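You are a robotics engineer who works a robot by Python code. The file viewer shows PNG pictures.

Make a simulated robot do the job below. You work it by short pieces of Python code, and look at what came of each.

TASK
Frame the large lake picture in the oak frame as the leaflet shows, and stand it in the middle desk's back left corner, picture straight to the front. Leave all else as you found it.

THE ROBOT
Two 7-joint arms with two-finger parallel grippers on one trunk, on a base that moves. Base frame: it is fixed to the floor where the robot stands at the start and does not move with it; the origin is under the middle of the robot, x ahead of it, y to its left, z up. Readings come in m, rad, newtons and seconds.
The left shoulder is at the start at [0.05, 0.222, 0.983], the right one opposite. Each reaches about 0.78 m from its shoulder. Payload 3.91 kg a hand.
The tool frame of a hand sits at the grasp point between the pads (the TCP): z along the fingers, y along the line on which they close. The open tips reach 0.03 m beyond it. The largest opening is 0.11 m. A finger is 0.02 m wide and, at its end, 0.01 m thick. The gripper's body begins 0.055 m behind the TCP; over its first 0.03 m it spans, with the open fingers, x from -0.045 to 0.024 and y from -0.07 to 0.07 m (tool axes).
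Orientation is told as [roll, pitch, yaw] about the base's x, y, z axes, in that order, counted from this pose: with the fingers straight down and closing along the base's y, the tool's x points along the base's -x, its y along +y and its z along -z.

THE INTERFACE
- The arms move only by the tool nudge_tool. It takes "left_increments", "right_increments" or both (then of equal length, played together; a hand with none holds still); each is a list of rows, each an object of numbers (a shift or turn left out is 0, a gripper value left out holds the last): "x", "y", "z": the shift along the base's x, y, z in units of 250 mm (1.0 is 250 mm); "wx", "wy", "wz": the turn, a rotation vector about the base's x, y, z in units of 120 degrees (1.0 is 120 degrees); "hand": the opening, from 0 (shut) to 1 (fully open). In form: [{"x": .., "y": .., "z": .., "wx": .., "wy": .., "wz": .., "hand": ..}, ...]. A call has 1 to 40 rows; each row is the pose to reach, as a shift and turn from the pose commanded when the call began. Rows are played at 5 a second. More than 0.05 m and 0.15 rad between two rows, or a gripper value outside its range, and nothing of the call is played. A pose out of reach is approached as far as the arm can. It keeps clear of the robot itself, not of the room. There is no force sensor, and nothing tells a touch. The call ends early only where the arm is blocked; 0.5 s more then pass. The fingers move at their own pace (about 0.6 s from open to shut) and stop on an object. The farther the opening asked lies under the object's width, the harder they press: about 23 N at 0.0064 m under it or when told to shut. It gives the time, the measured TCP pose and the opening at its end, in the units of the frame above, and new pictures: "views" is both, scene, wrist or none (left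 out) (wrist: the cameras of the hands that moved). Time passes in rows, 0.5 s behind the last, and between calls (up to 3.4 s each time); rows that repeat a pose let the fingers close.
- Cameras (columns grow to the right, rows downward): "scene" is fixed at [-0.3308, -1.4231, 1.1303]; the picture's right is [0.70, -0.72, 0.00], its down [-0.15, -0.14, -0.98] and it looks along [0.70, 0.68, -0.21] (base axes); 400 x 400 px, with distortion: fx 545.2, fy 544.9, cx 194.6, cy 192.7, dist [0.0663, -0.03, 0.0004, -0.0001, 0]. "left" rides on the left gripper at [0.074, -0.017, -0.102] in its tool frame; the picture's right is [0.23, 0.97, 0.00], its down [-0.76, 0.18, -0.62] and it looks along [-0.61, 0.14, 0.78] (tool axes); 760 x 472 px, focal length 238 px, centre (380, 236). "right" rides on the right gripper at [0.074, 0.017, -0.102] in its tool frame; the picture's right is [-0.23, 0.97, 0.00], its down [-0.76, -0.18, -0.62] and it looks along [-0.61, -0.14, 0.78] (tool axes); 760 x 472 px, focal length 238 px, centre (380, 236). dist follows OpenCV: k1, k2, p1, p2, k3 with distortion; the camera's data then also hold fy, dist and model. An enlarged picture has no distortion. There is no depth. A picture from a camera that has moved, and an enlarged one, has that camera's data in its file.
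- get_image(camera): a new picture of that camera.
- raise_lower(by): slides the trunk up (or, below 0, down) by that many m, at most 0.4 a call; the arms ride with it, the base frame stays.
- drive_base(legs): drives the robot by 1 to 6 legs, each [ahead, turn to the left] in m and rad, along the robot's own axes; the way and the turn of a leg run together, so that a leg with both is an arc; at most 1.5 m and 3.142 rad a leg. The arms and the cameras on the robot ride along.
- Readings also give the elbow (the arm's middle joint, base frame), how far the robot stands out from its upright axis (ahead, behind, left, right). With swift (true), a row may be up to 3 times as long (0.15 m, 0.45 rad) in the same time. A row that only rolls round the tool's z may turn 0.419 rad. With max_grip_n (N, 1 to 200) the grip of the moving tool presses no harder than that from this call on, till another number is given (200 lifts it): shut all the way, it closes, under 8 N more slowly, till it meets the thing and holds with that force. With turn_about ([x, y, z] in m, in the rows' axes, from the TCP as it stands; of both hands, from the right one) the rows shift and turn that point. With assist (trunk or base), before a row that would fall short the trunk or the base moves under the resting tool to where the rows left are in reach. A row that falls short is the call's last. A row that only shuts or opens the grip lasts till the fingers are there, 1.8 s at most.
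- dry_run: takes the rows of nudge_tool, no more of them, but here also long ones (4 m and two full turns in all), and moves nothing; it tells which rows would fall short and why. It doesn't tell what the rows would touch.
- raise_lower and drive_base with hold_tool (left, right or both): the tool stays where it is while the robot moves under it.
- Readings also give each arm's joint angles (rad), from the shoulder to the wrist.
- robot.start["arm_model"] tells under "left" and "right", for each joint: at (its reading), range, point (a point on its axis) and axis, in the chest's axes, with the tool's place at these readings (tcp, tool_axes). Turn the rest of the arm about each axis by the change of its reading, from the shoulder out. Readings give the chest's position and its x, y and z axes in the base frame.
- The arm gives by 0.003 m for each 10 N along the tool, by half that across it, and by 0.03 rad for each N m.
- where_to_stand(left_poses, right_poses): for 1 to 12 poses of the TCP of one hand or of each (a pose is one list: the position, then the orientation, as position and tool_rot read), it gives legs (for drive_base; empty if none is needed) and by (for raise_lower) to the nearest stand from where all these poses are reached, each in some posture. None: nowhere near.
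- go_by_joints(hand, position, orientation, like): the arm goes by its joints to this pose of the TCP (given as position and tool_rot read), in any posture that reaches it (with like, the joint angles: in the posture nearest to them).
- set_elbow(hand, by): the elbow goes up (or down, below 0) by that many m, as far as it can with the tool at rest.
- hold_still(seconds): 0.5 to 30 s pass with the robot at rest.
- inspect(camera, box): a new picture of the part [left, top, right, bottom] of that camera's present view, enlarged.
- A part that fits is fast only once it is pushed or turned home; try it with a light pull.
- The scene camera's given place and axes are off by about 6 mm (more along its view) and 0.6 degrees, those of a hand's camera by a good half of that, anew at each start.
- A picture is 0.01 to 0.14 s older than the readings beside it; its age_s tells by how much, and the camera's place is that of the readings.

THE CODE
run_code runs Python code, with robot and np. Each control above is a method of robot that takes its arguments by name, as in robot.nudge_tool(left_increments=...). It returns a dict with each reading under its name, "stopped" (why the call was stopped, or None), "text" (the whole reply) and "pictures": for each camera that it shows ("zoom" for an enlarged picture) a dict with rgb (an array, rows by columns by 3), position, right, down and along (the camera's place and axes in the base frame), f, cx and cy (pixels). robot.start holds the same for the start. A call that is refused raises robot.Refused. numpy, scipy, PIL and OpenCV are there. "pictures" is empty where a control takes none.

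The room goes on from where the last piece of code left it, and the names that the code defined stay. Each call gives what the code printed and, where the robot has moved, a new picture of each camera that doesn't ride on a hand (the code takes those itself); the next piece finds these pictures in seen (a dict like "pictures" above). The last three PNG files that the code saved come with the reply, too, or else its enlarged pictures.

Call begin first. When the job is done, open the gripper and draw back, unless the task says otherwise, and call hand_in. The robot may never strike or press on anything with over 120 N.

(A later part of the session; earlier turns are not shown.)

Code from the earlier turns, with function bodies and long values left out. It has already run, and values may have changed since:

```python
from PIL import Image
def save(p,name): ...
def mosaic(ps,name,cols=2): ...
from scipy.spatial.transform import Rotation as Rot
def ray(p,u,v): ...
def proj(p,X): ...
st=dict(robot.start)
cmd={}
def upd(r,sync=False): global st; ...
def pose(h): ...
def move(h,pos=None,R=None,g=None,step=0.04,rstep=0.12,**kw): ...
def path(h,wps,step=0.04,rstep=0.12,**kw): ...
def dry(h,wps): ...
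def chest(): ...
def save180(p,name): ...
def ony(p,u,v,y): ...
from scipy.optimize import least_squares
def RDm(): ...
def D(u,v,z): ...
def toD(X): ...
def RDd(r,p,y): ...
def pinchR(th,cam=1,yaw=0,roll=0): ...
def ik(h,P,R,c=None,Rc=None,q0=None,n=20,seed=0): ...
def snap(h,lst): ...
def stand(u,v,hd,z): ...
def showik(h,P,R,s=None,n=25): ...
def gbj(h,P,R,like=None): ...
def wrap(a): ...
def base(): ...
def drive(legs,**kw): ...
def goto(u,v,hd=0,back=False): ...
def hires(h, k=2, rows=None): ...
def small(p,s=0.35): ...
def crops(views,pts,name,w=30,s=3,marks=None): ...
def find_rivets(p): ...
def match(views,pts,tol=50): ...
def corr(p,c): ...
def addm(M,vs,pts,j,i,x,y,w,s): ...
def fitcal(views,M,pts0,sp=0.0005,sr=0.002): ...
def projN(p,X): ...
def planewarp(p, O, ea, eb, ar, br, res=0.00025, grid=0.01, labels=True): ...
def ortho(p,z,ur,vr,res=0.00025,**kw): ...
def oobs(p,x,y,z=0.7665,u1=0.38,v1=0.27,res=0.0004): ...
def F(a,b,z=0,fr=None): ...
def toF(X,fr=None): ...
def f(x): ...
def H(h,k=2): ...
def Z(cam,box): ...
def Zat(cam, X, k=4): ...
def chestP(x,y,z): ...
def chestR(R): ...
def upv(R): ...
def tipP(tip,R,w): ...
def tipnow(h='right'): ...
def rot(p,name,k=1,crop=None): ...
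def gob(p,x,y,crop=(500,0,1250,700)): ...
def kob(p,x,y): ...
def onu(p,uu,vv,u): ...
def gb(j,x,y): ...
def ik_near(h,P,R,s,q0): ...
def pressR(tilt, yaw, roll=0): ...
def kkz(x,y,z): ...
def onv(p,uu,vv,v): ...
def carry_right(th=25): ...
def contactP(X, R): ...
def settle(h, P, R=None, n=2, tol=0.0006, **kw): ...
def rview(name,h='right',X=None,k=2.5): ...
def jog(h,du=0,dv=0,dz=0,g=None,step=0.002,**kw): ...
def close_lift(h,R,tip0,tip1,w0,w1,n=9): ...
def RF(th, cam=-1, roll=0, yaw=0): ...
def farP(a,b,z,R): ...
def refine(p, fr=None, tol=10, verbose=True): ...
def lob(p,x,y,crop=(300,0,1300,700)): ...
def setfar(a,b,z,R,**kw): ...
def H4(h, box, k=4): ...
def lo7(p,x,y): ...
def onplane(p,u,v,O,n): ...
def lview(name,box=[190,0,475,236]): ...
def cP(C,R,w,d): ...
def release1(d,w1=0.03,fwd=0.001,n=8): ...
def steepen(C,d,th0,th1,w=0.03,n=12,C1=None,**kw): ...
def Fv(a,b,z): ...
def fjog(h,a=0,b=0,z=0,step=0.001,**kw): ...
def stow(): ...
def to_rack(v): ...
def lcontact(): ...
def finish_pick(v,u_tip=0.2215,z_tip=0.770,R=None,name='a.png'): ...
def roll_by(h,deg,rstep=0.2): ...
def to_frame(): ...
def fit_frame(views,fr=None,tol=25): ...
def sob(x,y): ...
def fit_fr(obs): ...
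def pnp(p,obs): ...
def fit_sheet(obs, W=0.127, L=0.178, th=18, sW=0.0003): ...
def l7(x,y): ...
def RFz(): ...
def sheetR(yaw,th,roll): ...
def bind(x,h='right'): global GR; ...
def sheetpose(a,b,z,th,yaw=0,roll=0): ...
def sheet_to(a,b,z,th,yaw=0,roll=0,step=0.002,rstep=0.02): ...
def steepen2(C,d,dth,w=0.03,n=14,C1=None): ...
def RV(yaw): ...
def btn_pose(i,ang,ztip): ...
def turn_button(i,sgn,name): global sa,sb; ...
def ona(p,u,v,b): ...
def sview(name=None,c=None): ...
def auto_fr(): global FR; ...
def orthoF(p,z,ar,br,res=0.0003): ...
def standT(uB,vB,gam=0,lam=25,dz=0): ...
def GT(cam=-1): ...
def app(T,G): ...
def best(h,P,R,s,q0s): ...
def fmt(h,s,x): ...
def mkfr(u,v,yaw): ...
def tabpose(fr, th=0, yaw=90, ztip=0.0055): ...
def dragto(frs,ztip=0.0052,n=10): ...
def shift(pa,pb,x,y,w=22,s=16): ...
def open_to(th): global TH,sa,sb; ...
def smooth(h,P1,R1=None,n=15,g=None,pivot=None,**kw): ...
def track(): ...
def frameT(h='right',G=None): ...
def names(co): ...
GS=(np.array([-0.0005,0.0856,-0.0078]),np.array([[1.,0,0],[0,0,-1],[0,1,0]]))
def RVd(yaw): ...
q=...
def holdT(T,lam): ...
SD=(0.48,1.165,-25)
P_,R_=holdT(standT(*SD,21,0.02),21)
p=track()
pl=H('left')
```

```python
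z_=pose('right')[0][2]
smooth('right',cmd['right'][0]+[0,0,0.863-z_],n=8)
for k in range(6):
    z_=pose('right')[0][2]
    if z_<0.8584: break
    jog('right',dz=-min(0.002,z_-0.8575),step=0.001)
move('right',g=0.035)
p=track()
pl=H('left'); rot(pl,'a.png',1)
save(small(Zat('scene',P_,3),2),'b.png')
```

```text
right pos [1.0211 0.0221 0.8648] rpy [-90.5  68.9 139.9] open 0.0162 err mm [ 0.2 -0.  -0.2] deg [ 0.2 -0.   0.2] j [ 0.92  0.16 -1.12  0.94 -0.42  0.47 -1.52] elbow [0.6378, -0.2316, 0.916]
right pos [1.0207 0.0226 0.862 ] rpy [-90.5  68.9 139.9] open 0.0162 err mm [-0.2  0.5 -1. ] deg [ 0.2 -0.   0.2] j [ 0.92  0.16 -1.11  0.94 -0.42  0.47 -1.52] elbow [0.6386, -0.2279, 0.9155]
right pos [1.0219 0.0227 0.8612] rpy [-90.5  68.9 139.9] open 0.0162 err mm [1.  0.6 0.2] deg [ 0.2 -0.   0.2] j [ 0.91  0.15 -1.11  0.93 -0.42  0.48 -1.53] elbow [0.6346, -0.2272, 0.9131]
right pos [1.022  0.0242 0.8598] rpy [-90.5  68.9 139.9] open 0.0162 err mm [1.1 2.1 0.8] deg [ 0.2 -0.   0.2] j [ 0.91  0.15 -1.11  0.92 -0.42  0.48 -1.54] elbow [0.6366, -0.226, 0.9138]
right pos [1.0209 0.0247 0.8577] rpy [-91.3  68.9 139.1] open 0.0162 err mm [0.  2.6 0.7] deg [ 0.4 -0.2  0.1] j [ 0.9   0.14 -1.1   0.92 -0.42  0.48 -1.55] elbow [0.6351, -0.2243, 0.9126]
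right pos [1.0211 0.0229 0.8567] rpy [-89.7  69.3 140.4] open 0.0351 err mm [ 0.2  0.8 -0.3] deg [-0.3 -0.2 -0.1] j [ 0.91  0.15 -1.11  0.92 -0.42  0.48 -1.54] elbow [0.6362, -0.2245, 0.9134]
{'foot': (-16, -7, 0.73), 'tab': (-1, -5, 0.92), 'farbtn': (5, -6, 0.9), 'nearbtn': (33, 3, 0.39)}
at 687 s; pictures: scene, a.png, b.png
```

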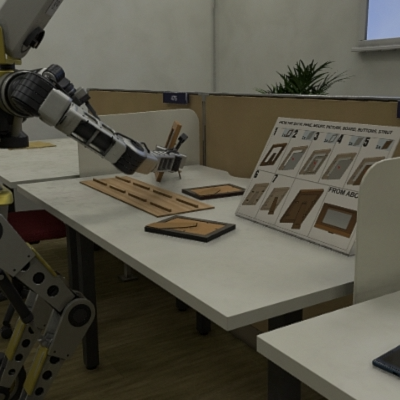

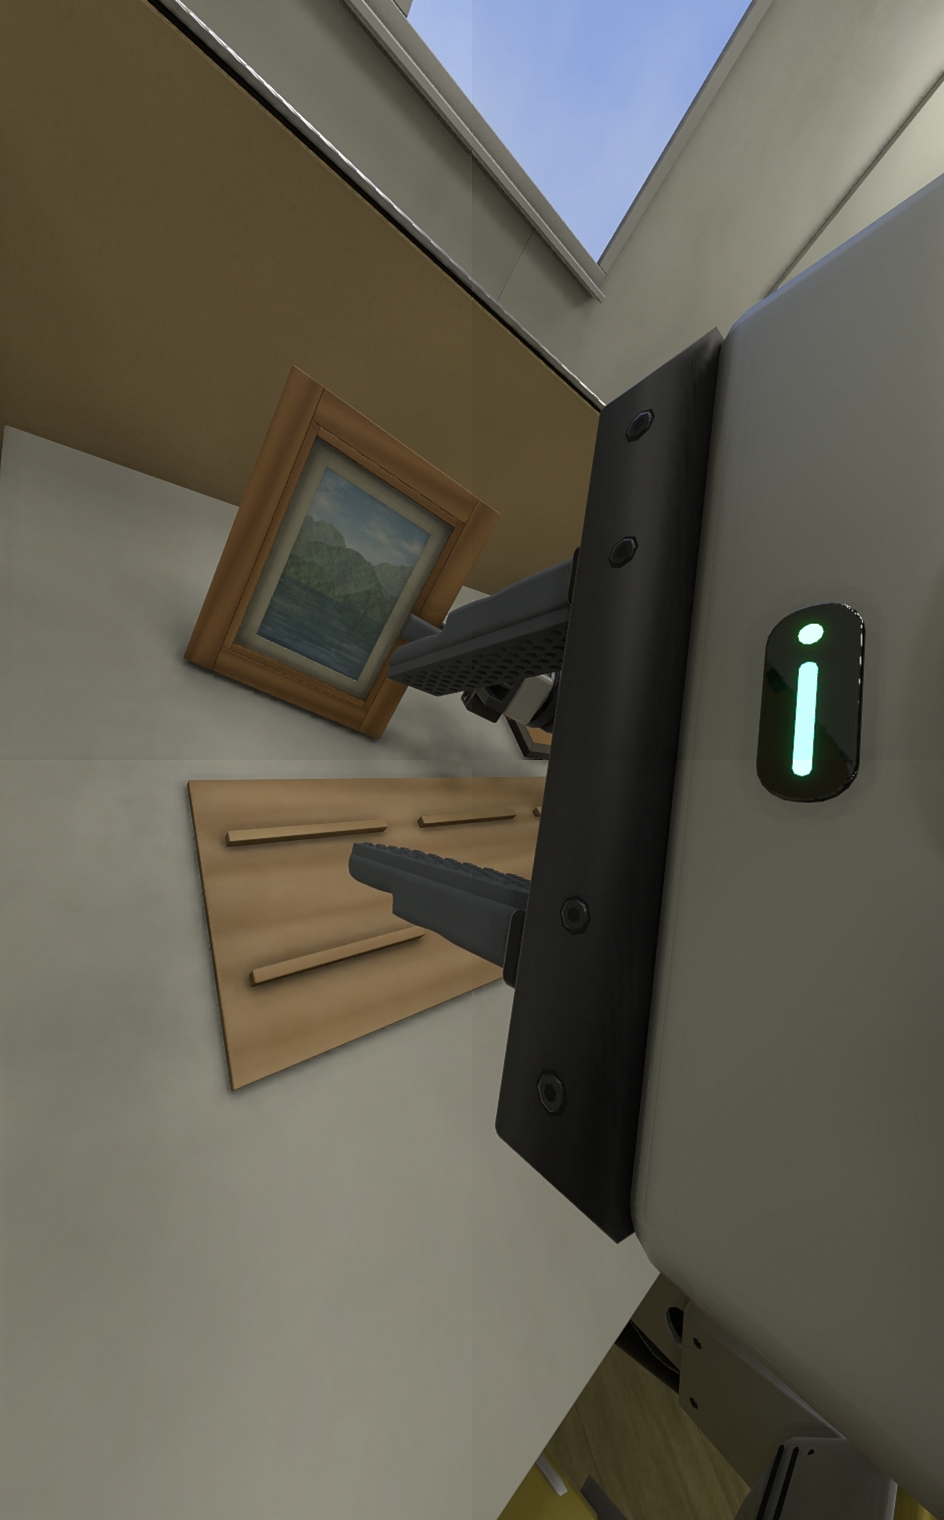

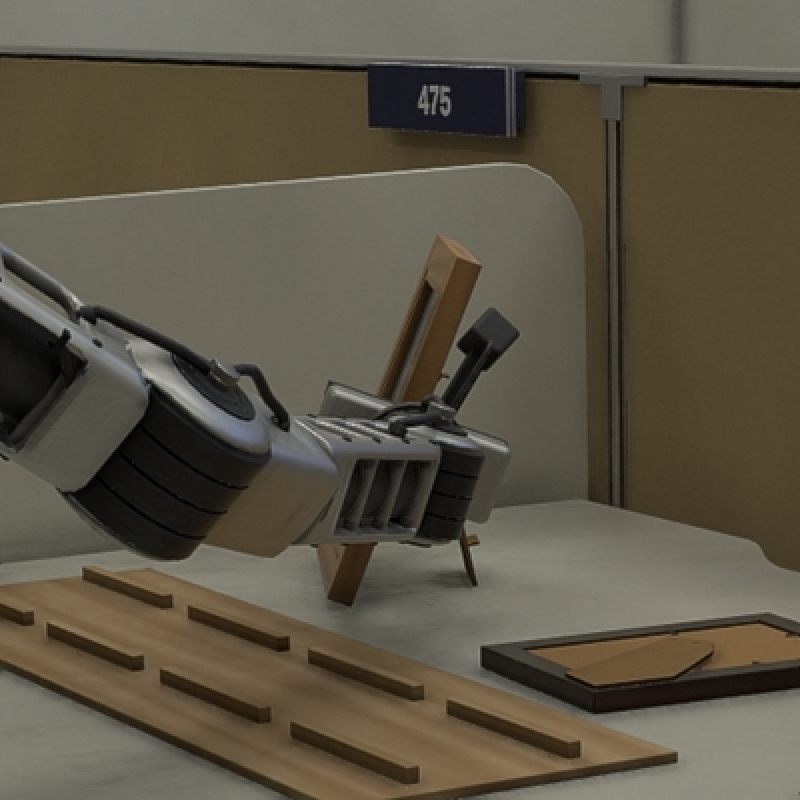

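```python
rot(p,'c.png',-1,crop=None) if False else None
P_,R_=cmd['right']
smooth('right',P_-0.05*R_[:,2]+[0,0,0.003],n=10)
smooth('right',P_-0.11*R_[:,2]+[0,0,0.10],n=10,g=0.09)
pr=H('right'); rot(pr,'c.png',2)
pl=H('left'); 
z=Zat('left',standT(*SD,21)[0],2.4); rot(z,'a.png',1); zl=z
zs=Zat('scene',standT(*SD,21)[0],5); save(small(zs,2),'b.png')
```

```text
right pos [ 0.988  -0.0156  0.8595] rpy [-89.7  69.3 140.4] open 0.0351 err mm [-0.9  0.7 -0.5] deg [-0.3 -0.2 -0.1] j [ 0.85  0.33 -1.11  1.16 -0.43  0.43 -1.5 ] elbow [0.6075, -0.2721, 0.9073]
right pos [ 0.9516 -0.0609  0.9561] rpy [-89.7  69.3 140.4] open 0.0894 err mm [ 1.1  1.5 -0.9] deg [-0.3 -0.2 -0.1] j [ 1.04  0.64 -1.25  1.56 -0.36  0.28 -1.26] elbow [0.5805, -0.3538, 0.9701]
at 692 s; pictures: scene, c.png, a.png, b.png
```

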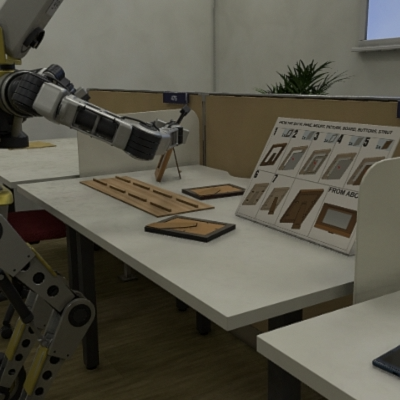

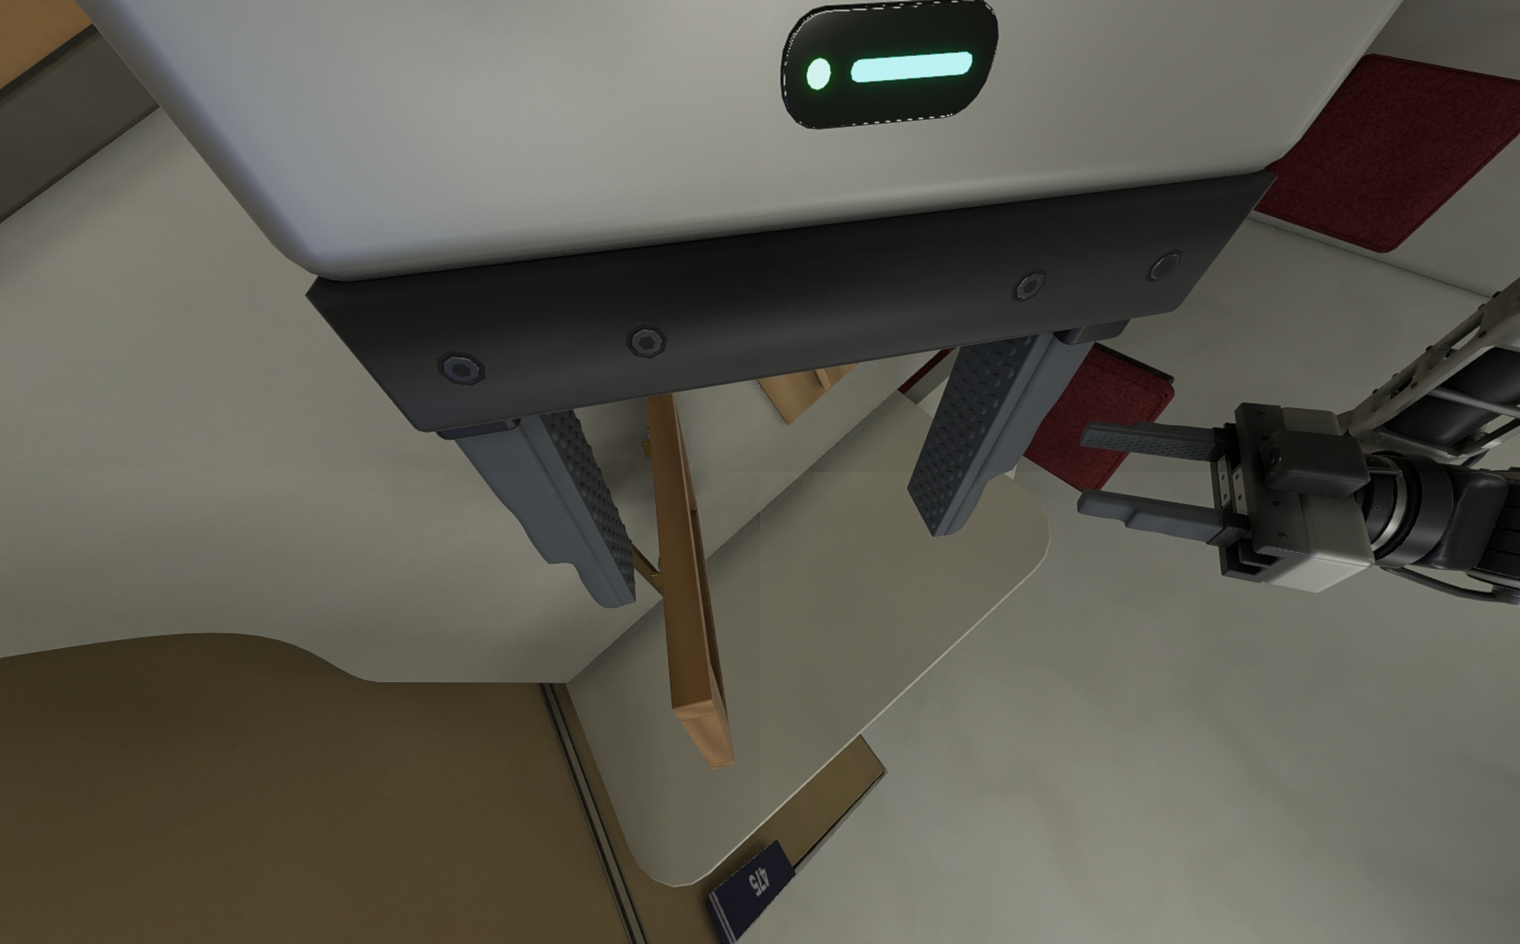

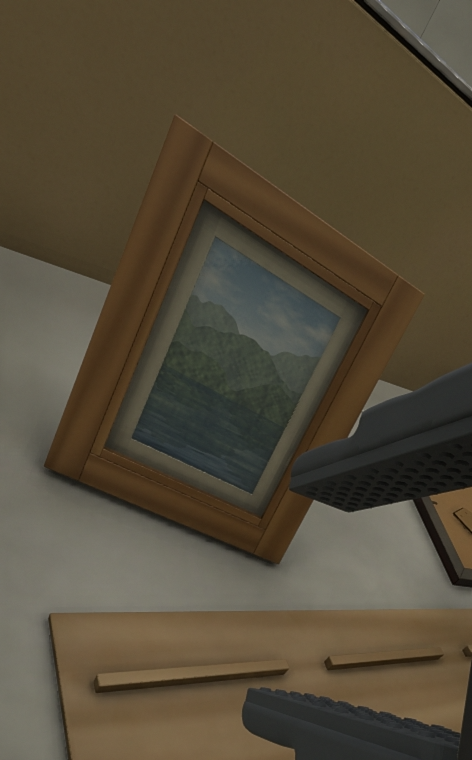

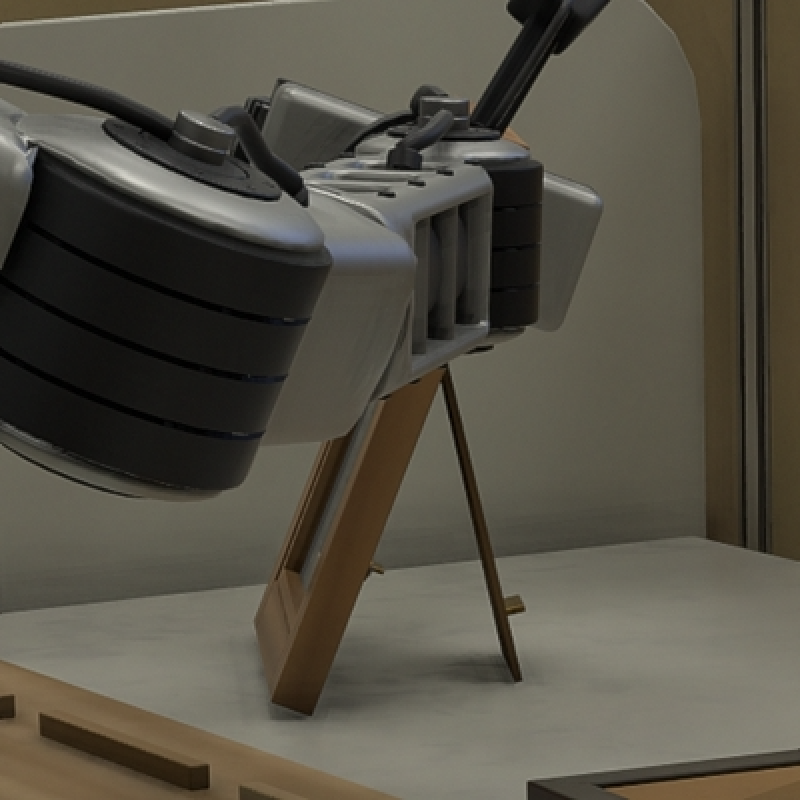

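```python
def r1(p,x,y): return (p,p['rgb'].shape[1]-y,x)
def r2(p,x,y): return (p,p['rgb'].shape[1]-x,p['rgb'].shape[0]-y)
def r3(p,x,y): return (p,y,p['rgb'].shape[0]-x)
A_,B_,T_=0.1117,0.0862,-0.0155
KP=dict(fTL=(A_,-B_,T_),fTR=(A_,B_,T_),fBL=(-A_,-B_,T_),fBR=(-A_,B_,T_),bTL=(A_,-B_,0),bTR=(A_,B_,0),bBR=(-A_,B_,0),bBL=(-A_,-B_,0))
def fit_stand(obs,x0,free_z=False):
    def T(x): return standT(x[0],x[1],x[2],x[3],x[4] if free_z else 0)
    def f(x):
        o,Rf=T(x); return np.concatenate([(proj(p,o+Rf@np.array(KP[k]))-[u,v])/p['f']*np.linalg.norm(o-p['position'])*1000 for k,(p,u,v) in obs])
    s_=least_squares(f,np.array(list(x0)+([0.] if free_z else []),float),x_scale=[.01,.01,1,1]+([.01] if free_z else []))
    print('stand',s_.x.round(4),'res mm',s_.fun.round(1)); return s_.x
obs=[('fTL',r1(zl,176,115)),('fTR',r1(zl,423,293)),('fBL',r1(zl,45,466)),('fBR',r1(zl,277,563)),
     ('bTR',r2(pr,672,709)),('fTR',r2(pr,713,698)),('bTL',r2(pr,714,768)),('fTL',r2(pr,735,763))]
x1=fit_stand(obs,list(SD)+[21]); x2=fit_stand(obs,list(SD)+[21],True)
Ts=standT(*x1)
for cam in (1,-1):
    q=[1.58,0.71,-1.73,1.66,0.6,-0.57,2.5 if cam==1 else -0.5]
    for T in [Ts,standT(0.55,1.2,-12,x1[3]),standT(0.62,1.25,0,x1[3]),standT(0.64,1.25,0,x1[3]),standT(0.65,1.25,0,x1[3])]:
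        P_,R_=app(T,GT(cam)); so=ik_near('left',P_,R_,chest(),q); print(cam,toD(P_).round(3),fmt('left',chest(),so) if so else None)
        if so: q=so[0]
print(st['left_joint angles'],chest()[0])
```

```text
stand [  0.4792   1.1662 -24.9249  22.518 ] res mm [-3.3 -0.4 -4.7  0.1 -2.  -2.4 -3.4 -0.2 -2.1 -3.  -0.4 -4.8  0.1 -2.8
 -0.9 -2.6]
stand [  0.4857   1.1634 -24.8079  20.4969  -0.0033] res mm [-4.4 -1.6 -5.5 -0.8 -0.5 -0.6 -0.7 -1.3 -1.9 -2.5  0.1 -3.3 -0.  -2.2
 -0.9 -1.4]
1 [0.518 1.148 0.96 ] [ 1.53  0.8  -1.69  1.58  0.65 -0.41  2.55] el[0.14 1.41 1.08] wr[0.36 1.22 1.03] m0.45
1 [0.592 1.191 0.96 ] [ 1.52  0.64 -1.67  1.22  0.66 -0.44  2.59] el[0.17 1.37 1.07] wr[0.42 1.23 1.03] m0.42
1 [0.663 1.25  0.96 ] [ 1.5   0.37 -1.65  0.61  0.96 -0.35  2.29] el[0.2  1.3  1.07] wr[0.49 1.25 1.03] m0.57
1 [0.683 1.25  0.96 ] None
1 [0.693 1.25  0.96 ] None
-1 [0.518 1.148 0.96 ] [ 1.56  0.8  -1.74  1.58  0.62 -0.39 -0.53] el[0.14 1.41 1.08] wr[0.36 1.22 1.03] m0.82
-1 [0.592 1.191 0.96 ] [ 1.55  0.63 -1.73  1.22  0.65 -0.42 -0.5 ] el[0.17 1.37 1.08] wr[0.42 1.23 1.03] m0.84
-1 [0.663 1.25  0.96 ] [ 1.51  0.37 -1.71  0.61  0.98 -0.34 -0.82] el[0.21 1.3  1.07] wr[0.49 1.25 1.03] m0.57
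-1 [0.683 1.25  0.96 ] None
-1 [0.693 1.25  0.96 ] None
[1.639, 1.466, -1.389, 2.506, 1.283, -1.346, -0.726] [0.4172 0.0879 1.0886]
at 692 s; pictures: none, as the robot has not moved
```

```python
Ts=standT(0.481,1.165,-24.9,22.0)
Pq,Rq=app(Ts,GT(-1))
move('left',Pq-0.09*Rq[:,2],Rq,g=0.046,step=0.025,rstep=0.08)
move('left',Pq-0.035*Rq[:,2],Rq,step=0.012)
print(toD(st['left_elbow']))
pl=H('left'); rot(pl,'a.png',1)
zr=Zat('right',Ts[0]+Ts[1]@np.array([0.098,0,-0.03]),4); rot(zr,'c.png',2)
```

```text
left pos [1.0208 0.1357 0.997 ] rpy [  68.    -0.1 -129.7] open 0.0463 err mm [1.5 0.3 3.1] deg [-0.1  0.  -0. ] j [ 1.38  1.07 -1.42  1.92  0.73 -0.56 -0.75] elbow [0.7346, 0.4924, 1.0648]
left pos [1.0589 0.1038 0.9738] rpy [  67.9   -0.1 -129.7] open 0.0463 err mm [0.4 1.  0.6] deg [ 0.   0.1 -0. ] j [ 1.35  0.91 -1.43  1.72  0.7  -0.51 -0.77] elbow [0.7636, 0.4569, 1.052]
[0.1135 1.4283 1.052 ]
at 695 s; pictures: scene, a.png, c.png
```

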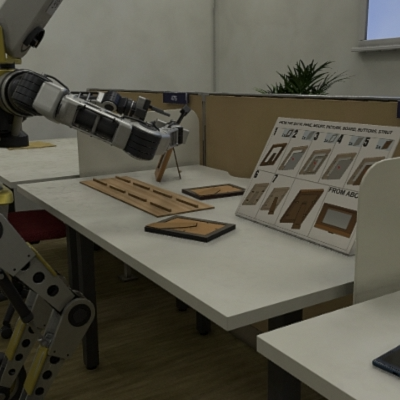

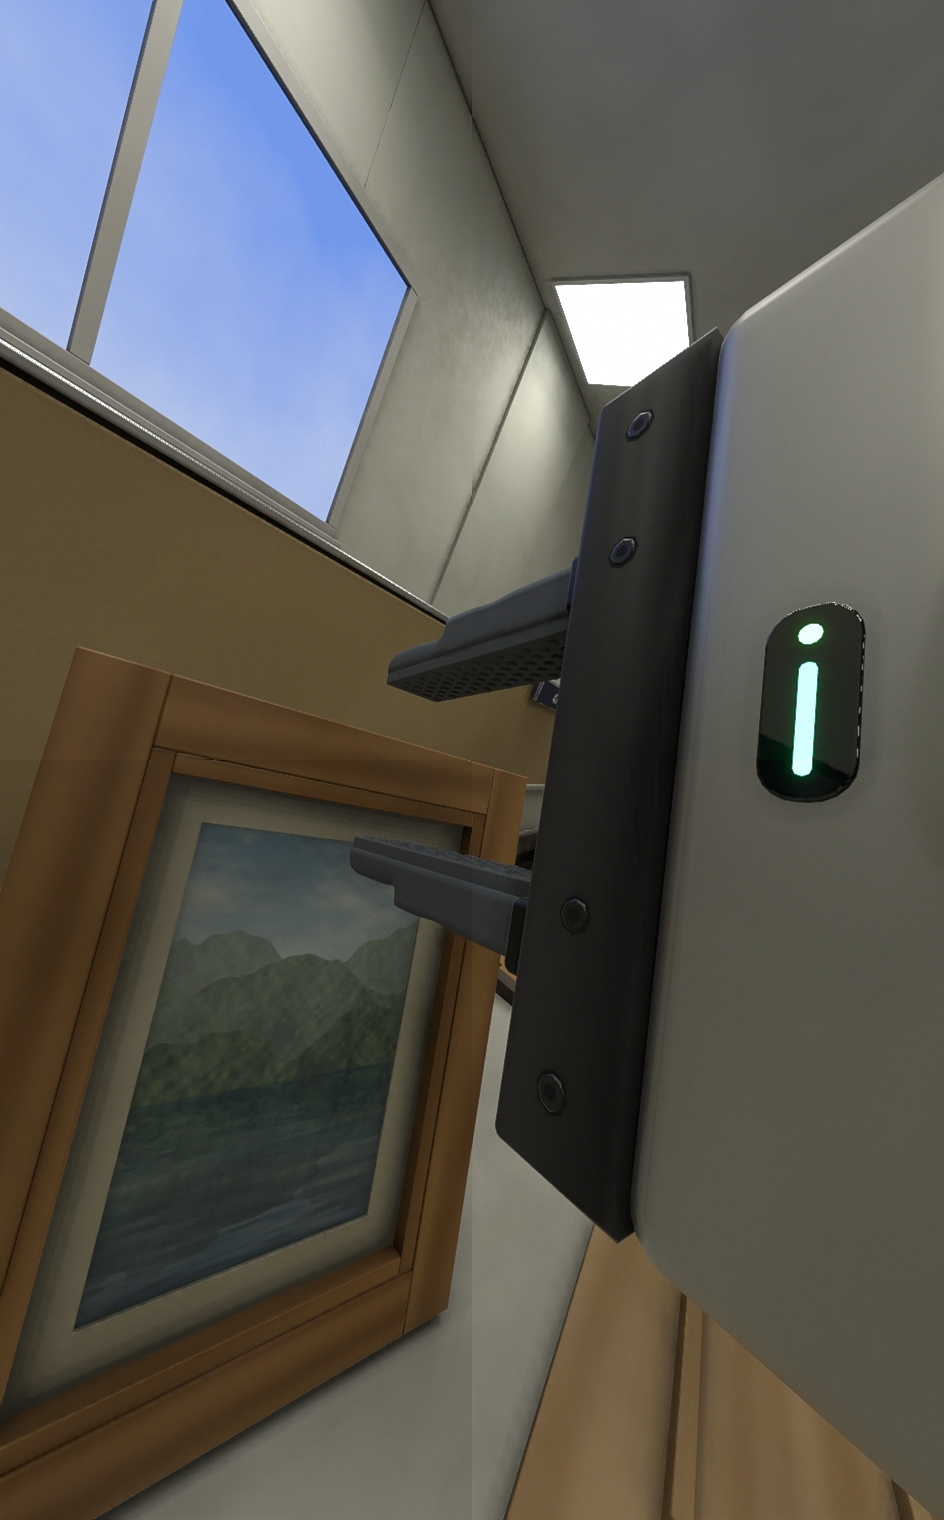

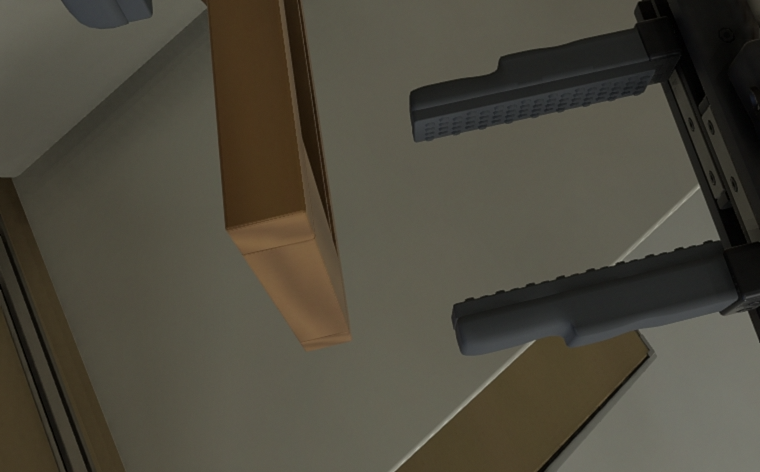

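```python
KP.update(jTL=(A_,-0.0643,T_),jTR=(A_,0.0643,T_),iTL=(0.09,-0.0643,T_),iTR=(0.09,0.0643,T_),iBR=(-0.0898,0.0643,T_),iBL=(-0.0898,-0.0643,T_),jBR=(-A_,0.0643,T_),jBL=(-A_,-0.0643,T_))
def fit6(obs,T0):
    def T(x): return T0[0]+x[:3],Rot.from_rotvec(x[3:]).as_matrix()@T0[1]
    def f(x):
        o,Rf=T(x); return np.concatenate([proj(p,o+Rf@np.array(KP[k]))-[u,v] for k,(p,u,v) in obs])
    s_=least_squares(f,np.zeros(6),x_scale=0.01); print('res px',s_.fun.round(1)); return T(s_.x)
def descT(T):
    o,Rf=T; Rd_=RDm().T@Rf; Bc=toD(o-A_*Rf[:,0])
    print('bottom',Bc.round(4),'gam %.1f lam %.1f side tilt %.1f'%(np.degrees(np.arctan2(Rd_[0,1],-Rd_[1,1])),np.degrees(np.arcsin(-Rd_[2,2])),np.degrees(np.arcsin(Rd_[2,1]))))
def inT(T,h='left'):
    P_,R_=pose(h); print('tips in frame',(T[1].T@(P_+0.03*R_[:,2]-T[0])).round(4),'rot',np.degrees(Rot.from_matrix(T[1].T@R_@GT(-1)[1].T).as_rotvec()).round(1))
obs=[('fTL',r1(pl,78,647)),('fTR',r1(pl,527,777)),('fBR',r1(pl,447,1308)),('jTL',r1(pl,171,675)),('jTR',r1(pl,494,768)),('iTL',r1(pl,153,746)),('iTR',r1(pl,486,815)),('iBR',r1(pl,412,1271)),('jBR',r1(pl,403,1335))]
T6=fit6(obs,Ts); descT(T6); inT(T6)
# window edge and recess depth
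def onplaneT(T,p,u,v,axis,val):
    o,d=ray(p,u,v); o=T[1].T@(o-T[0]); d=T[1].T@d; return o+d*(val-o[axis])/d[axis]
for uv in [(172,772),(474,827),(400,1258)]: print('window',onplaneT(T6,*r1(pl,*uv),2,T_).round(4))
print('recess',onplaneT(T6,*r1(pl,394,1247),0,-0.084).round(4))
# side view
obsR=[('bTR',r2(zr,226,230)),('fTR',r2(zr,305,210)),('bTL',r2(zr,305,351)),('fTL',r2(zr,351,340))]
for k,(p_,u_,v_) in obsR: print(k,(onplaneT(T6,p_,u_,v_,1,KP[k][1])-KP[k]).round(4))
for uv,bb in [((410,97),0.01),((414,141),-0.01),((452,305),0.01)]: print('tip',onplaneT(T6,*r2(zr,*uv),1,bb).round(4))
```

```text
res px [-0.1 -0.1 -0.9 -0.  -0.3  0.6  0.5  0.8 -0.2 -0.3  0.1 -1.  -0.3  0.1
  0.8  0.7 -0.  -0.7]
bottom [0.4804 1.1657 0.753 ] gam -25.1 lam 22.4 side tilt 0.1
tips in frame [ 0.0961 -0.0003 -0.0455] rot [0.2 0.3 0. ]
window [ 0.0837 -0.0578 -0.0155]
window [ 0.0839  0.0585 -0.0155]
window [-0.083   0.057  -0.0155]
recess [-0.084   0.0581 -0.0092]
bTR [-0.0044  0.      0.0011]
fTR [-0.0049  0.      0.0005]
bTL [-0.004   0.      0.0008]
fTL [-0.0041  0.      0.0003]
tip [ 0.0629  0.01   -0.0456]
tip [ 0.0696 -0.01   -0.0454]
tip [ 0.1182  0.01   -0.0453]
at 695 s; pictures: none, as the robot has not moved
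```

```python
def tips(T,h='left'):
    P_,R_=pose(h); return T[1].T@(P_+0.03*R_[:,2]-T[0])
def servo(T,tgt,step=0.004,g=None):
    e=np.array(tgt)-tips(T); move('left',cmd['left'][0]+T[1]@e,g=g,step=step,quiet=True); print('tips',tips(T).round(4),'open',st['left_opening'])
servo(T6,[0.098,0,-0.021],g=0.040)
servo(T6,[0.098,0,-0.0135],step=0.002)
servo(T6,[0.098,0,-0.0105],step=0.001)
zr=Zat('right',T6[0]+T6[1]@np.array([0.098,0,-0.02]),6); save(zr,'c.png')
zl=Zat('left',T6[0]+T6[1]@np.array([0.098,0,-0.015]),4); rot(zl,'a.png',1)
```

```text
tips [ 0.0984  0.0016 -0.0192] open 0.04
tips [ 0.098  -0.0008 -0.0154] open 0.04
tips [ 0.0972 -0.0004 -0.0106] open 0.04
at 699 s; pictures: scene, c.png, a.png
```

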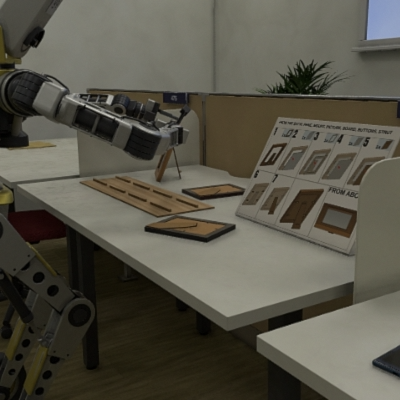

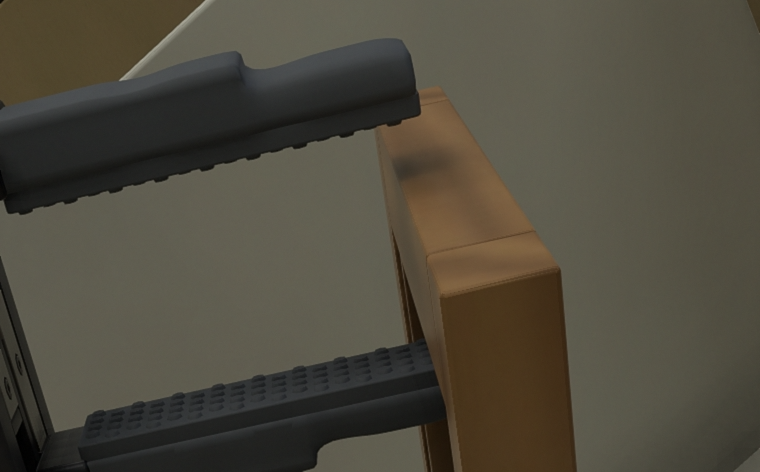

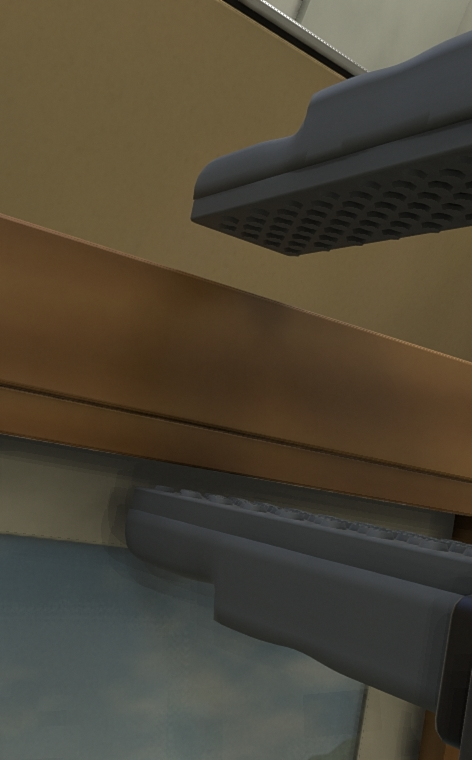

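```python
zr0=zr
servo(T6,[0.0982,0,-0.0100],step=0.001)
Xv=T6[0]+T6[1]@np.array([0.098,0,-0.02])
zr=Zat('right',Xv,6); print('frame shift',shift(zr0,zr,500,280,w=70))
move('left',g=0.0)
print(tips(T6).round(4),st['left_opening'])
zr1=Zat('right',Xv,6); print('frame shift',shift(zr0,zr1,500,280,w=70))
lref=H('left')
Pm,Rm=pose('left'); GL=(T6[1].T@(Pm-T6[0]),T6[1].T@Rm)
s0=Zat('scene',Ts[0],5)
jog('left',dz=0.005,step=0.001)
print(st['left_opening'])
def trackL():
    p=H('left')
    print({k:shift(lref,p,1520-1-y,x,w=w,s=40) for k,(x,y,w) in LP.items()}); return p
zr2=Zat('right',Xv,6); s1=Zat('scene',Ts[0],5)
mosaic([zr1,zr2],'c.png'); mosaic([small(s0,2),small(s1,2)],'b.png')
pl=H('left'); 
Image.fromarray(np.hstack([np.rot90(lref['rgb'])[500:,:620],np.rot90(pl['rgb'])[500:,:620]]).astype(np.uint8)).save('a.png')
```

```text
tips [ 0.0988 -0.0004 -0.0104] open 0.04
frame shift (0, 0, 0.99)
left pos [1.0852 0.082  0.9641] rpy [  67.9   -0.1 -129.7] open 0.028 err mm [0.6 0.8 2.2] deg [ 0.   0.1 -0. ] j [ 1.36  0.8  -1.45  1.57  0.72 -0.47 -0.8 ] elbow [0.7822, 0.4279, 1.0462]
[ 0.1002 -0.0004 -0.0102] 0.028
frame shift (-5, -16, 0.81)
left pos [1.0845 0.0831 0.9663] rpy [  67.9   -0.1 -129.7] open 0.028 err mm [-0.1  1.9 -0.6] deg [ 0.   0.1 -0. ] j [ 1.37  0.8  -1.45  1.57  0.73 -0.48 -0.81] elbow [0.7795, 0.4297, 1.0485]
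0.028
at 703 s; pictures: scene, c.png, b.png, a.png
```

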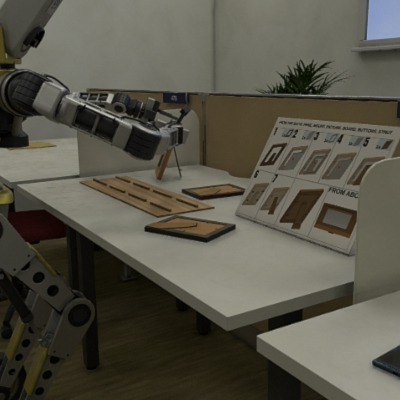

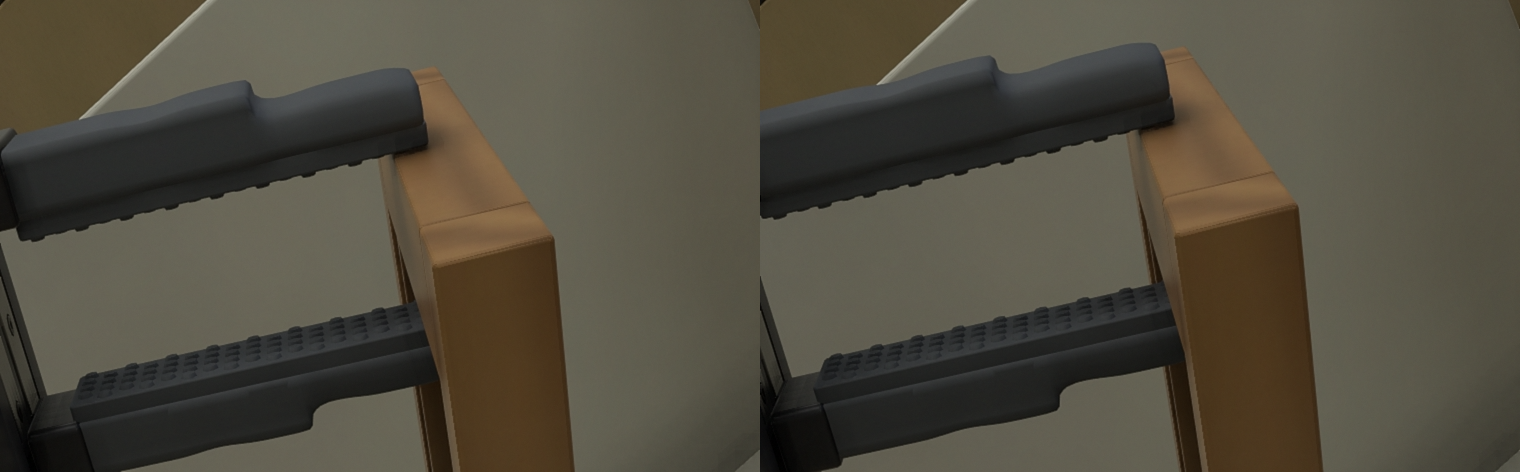

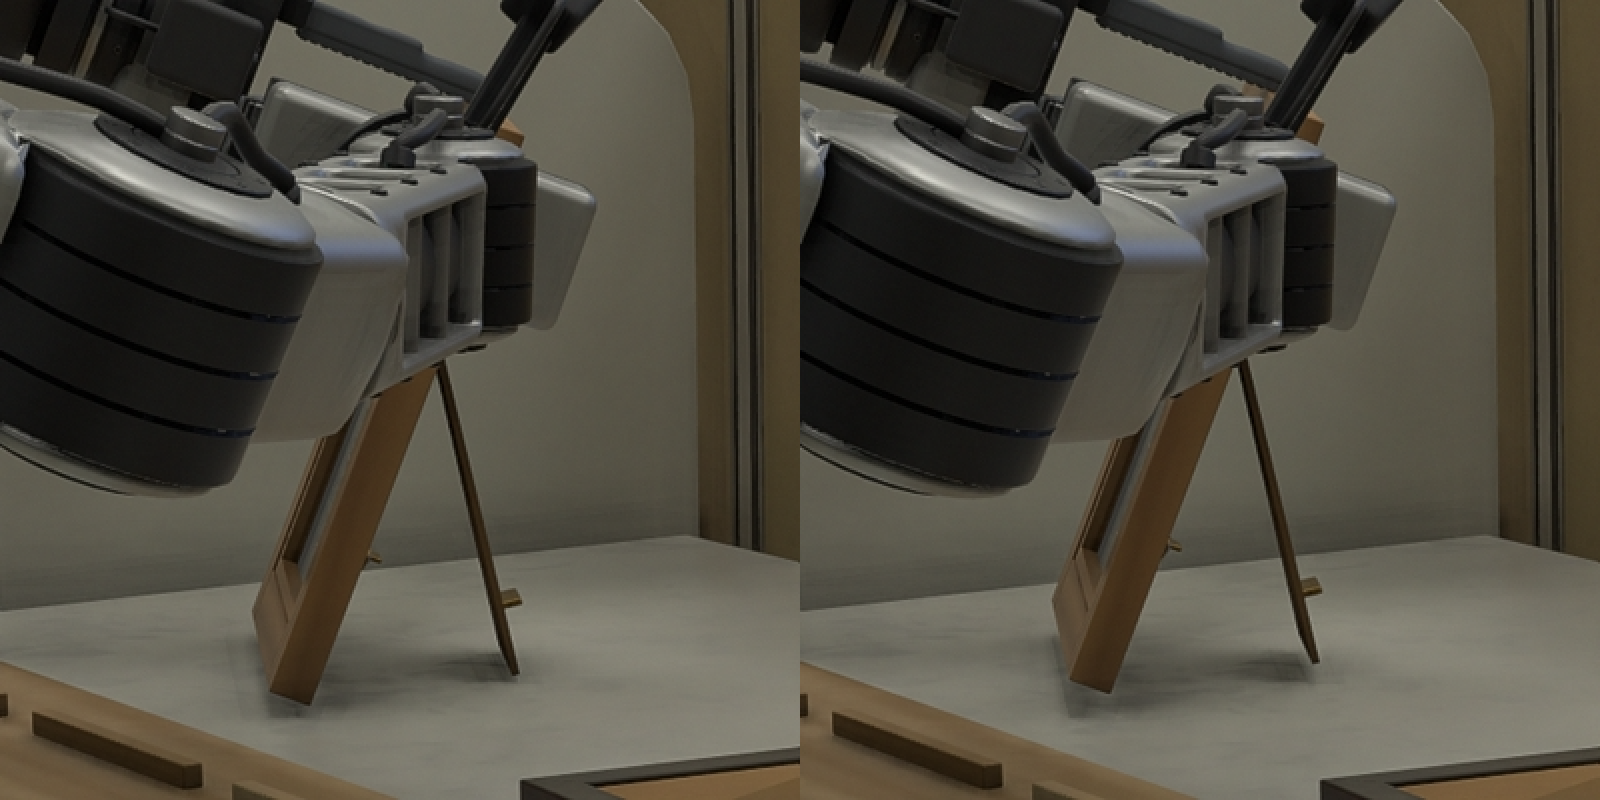

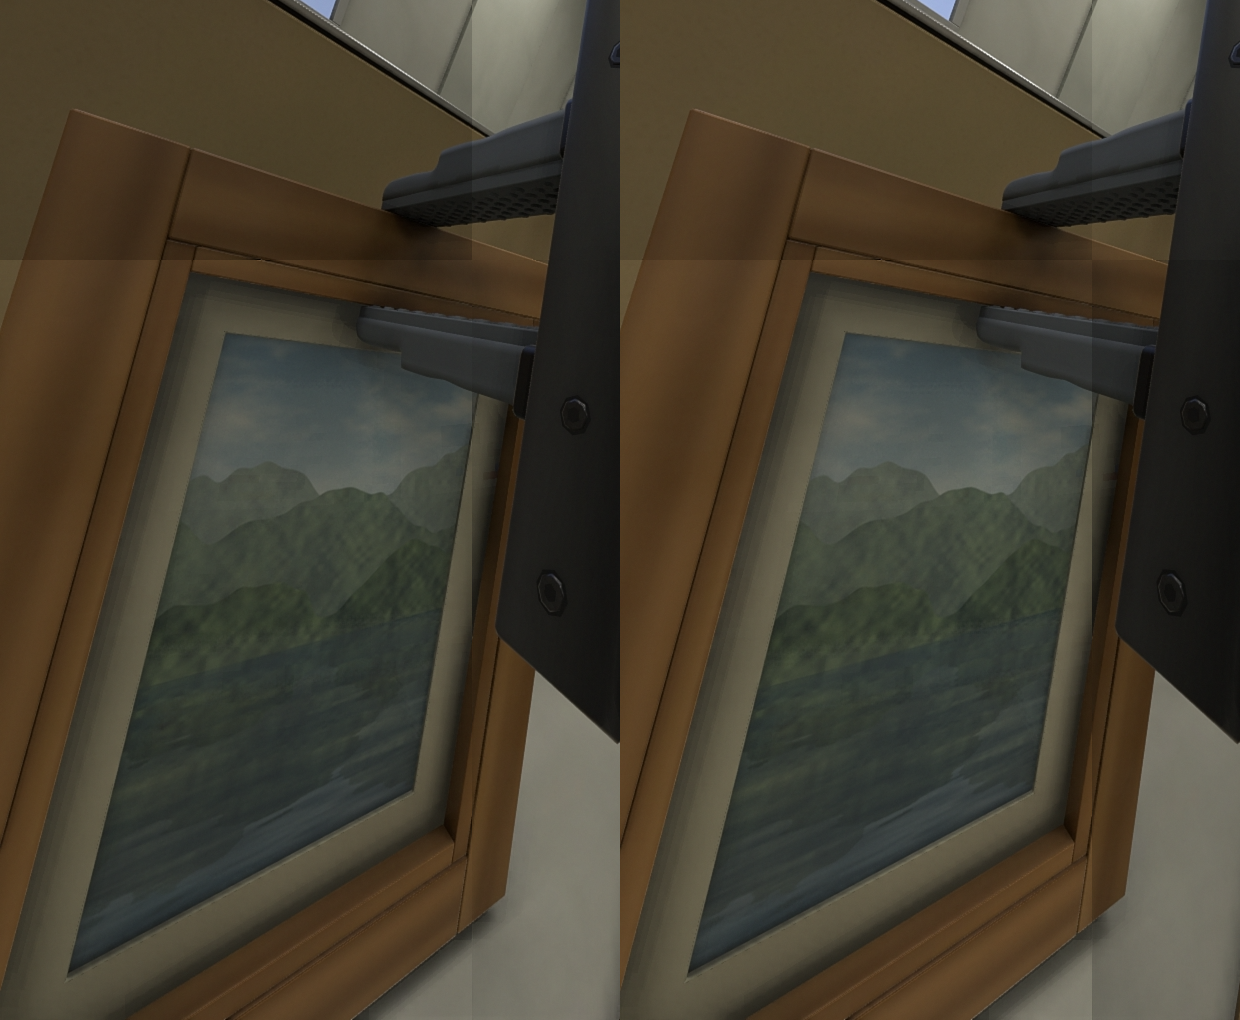

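```python
LP=dict(tl=(75,612,25),win=(225,835,25),pic=(270,965,40),bl=(72,1470,25),br=(440,1330,25))
GL=(np.array([0.0978,-0.0004,-0.0402]),GL[1])
ZOFF=0.002   # the left arm reads the desk 2 mm higher here
def leftT(uB,vB,gam,dz,lam=22.3): return app(standT(uB,vB,gam,lam,dz+ZOFF),GL)
print(toD(leftT(0.4804,1.1657,-25.1,0)[0]),toD(pose('left')[0]))
P_,R_=leftT(0.55,1.205,-12,0.008)
smooth('left',P_,R_,n=20)
pl=trackL(); print(toD(st['left_elbow']),st['left_opening'])
pr=H('right'); save(pr,'c.png')
save(small(Zat('scene',D(0.5,1.2,0.9),3),2),'b.png')
```

```text
[0.5189 1.1481 0.9621] [0.5193 1.1489 0.9663]
left pos [1.1654 0.1137 0.9711] rpy [  67.9   -0.3 -117. ] open 0.028 err mm [-1.1  2.9  1. ] deg [-0.3  0.3 -0.3] j [ 1.39  0.65 -1.43  1.23  0.7  -0.5  -0.77] elbow [0.7968, 0.3884, 1.0546]
{'tl': (0, 0, 0.94), 'win': (0, 0, 0.97), 'pic': (0, 0, 0.93), 'bl': (0, 0, 0.99), 'br': (0, 0, 0.99)}
[0.1631 1.3705 1.0546] 0.028
at 707 s; pictures: scene, c.png, b.png
```

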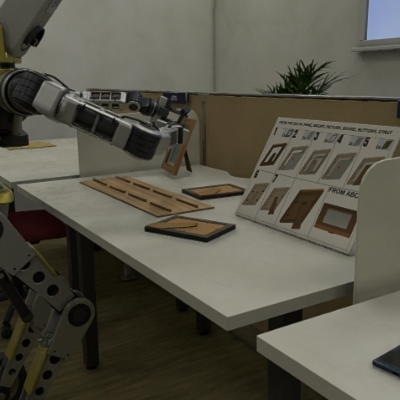

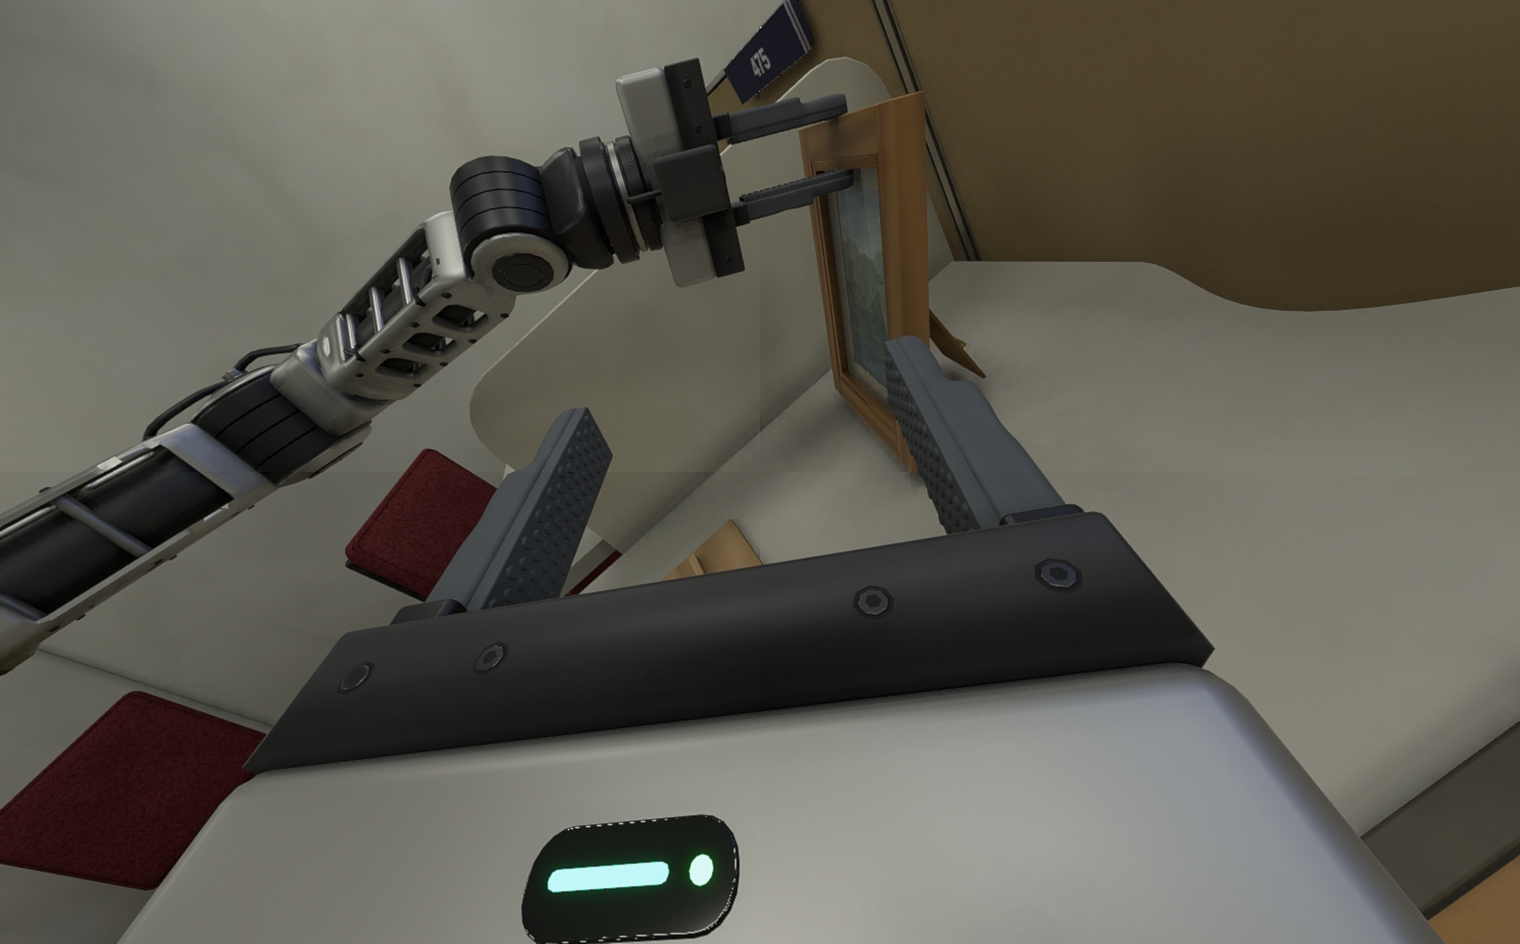

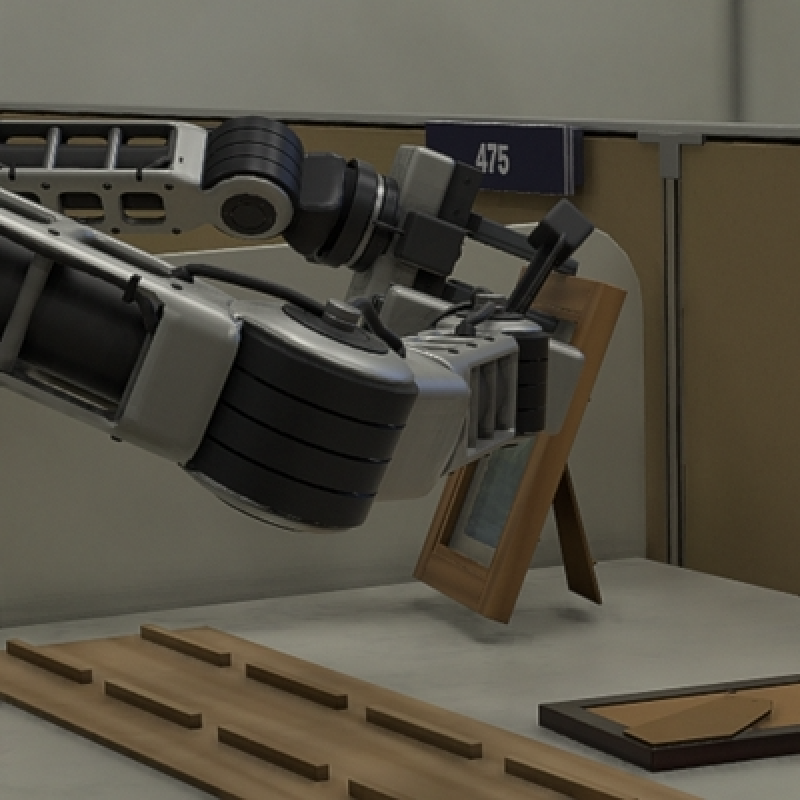

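```python
for uB in (0.62,0.63,0.635):
    P_,R_=leftT(uB,1.243,0.4,0.008); so=ik_near('left',P_,R_,chest(),st['left_joint angles']); print(uB,fmt('left',chest(),so) if so else None)
P_,R_=leftT(0.62,1.243,0.4,0.008)
r=dry('left',[(P_,R_,None)])
smooth('left',P_,R_,n=20)
pl=trackL(); print(toD(st['left_elbow']),st['left_opening'])
descT(frameT('left',GL))
pr=H('right'); save(pr,'c.png')
save(small(Zat('scene',D(0.62,1.24,0.86),4),2),'b.png')
```

```text
0.62 [ 1.43  0.37 -1.43  0.64  0.78 -0.42 -0.88] el[0.2  1.3  1.06] wr[0.49 1.24 1.04] m0.60
0.63 [ 1.44  0.29 -1.39  0.48  0.91 -0.38 -1.05] el[0.21 1.27 1.06] wr[0.5  1.24 1.04] m0.44
0.635 [ 1.44  0.23 -1.32  0.35  1.   -0.36 -1.22] el[0.21 1.25 1.06] wr[0.5  1.24 1.04] m0.32
every row is in reach
left pos [1.2473 0.1402 0.9701] rpy [  68.     0.1 -104.3] open 0.028 err mm [0.3 1.9 0. ] deg [ 0.   0.1 -0.1] j [ 1.43  0.38 -1.42  0.65  0.79 -0.43 -0.89] elbow [0.8145, 0.3049, 1.0593]
{'tl': (0, 0, 0.85), 'win': (0, 0, 0.87), 'pic': (0, 0, 0.89), 'bl': (0, 0, 0.99), 'br': (0, 0, 0.99)}
[0.2016 1.2943 1.0593] 0.028
bottom [0.6195 1.2449 0.7611] gam 0.3 lam 22.4 side tilt 0.0
at 712 s; pictures: scene, c.png, b.png
```

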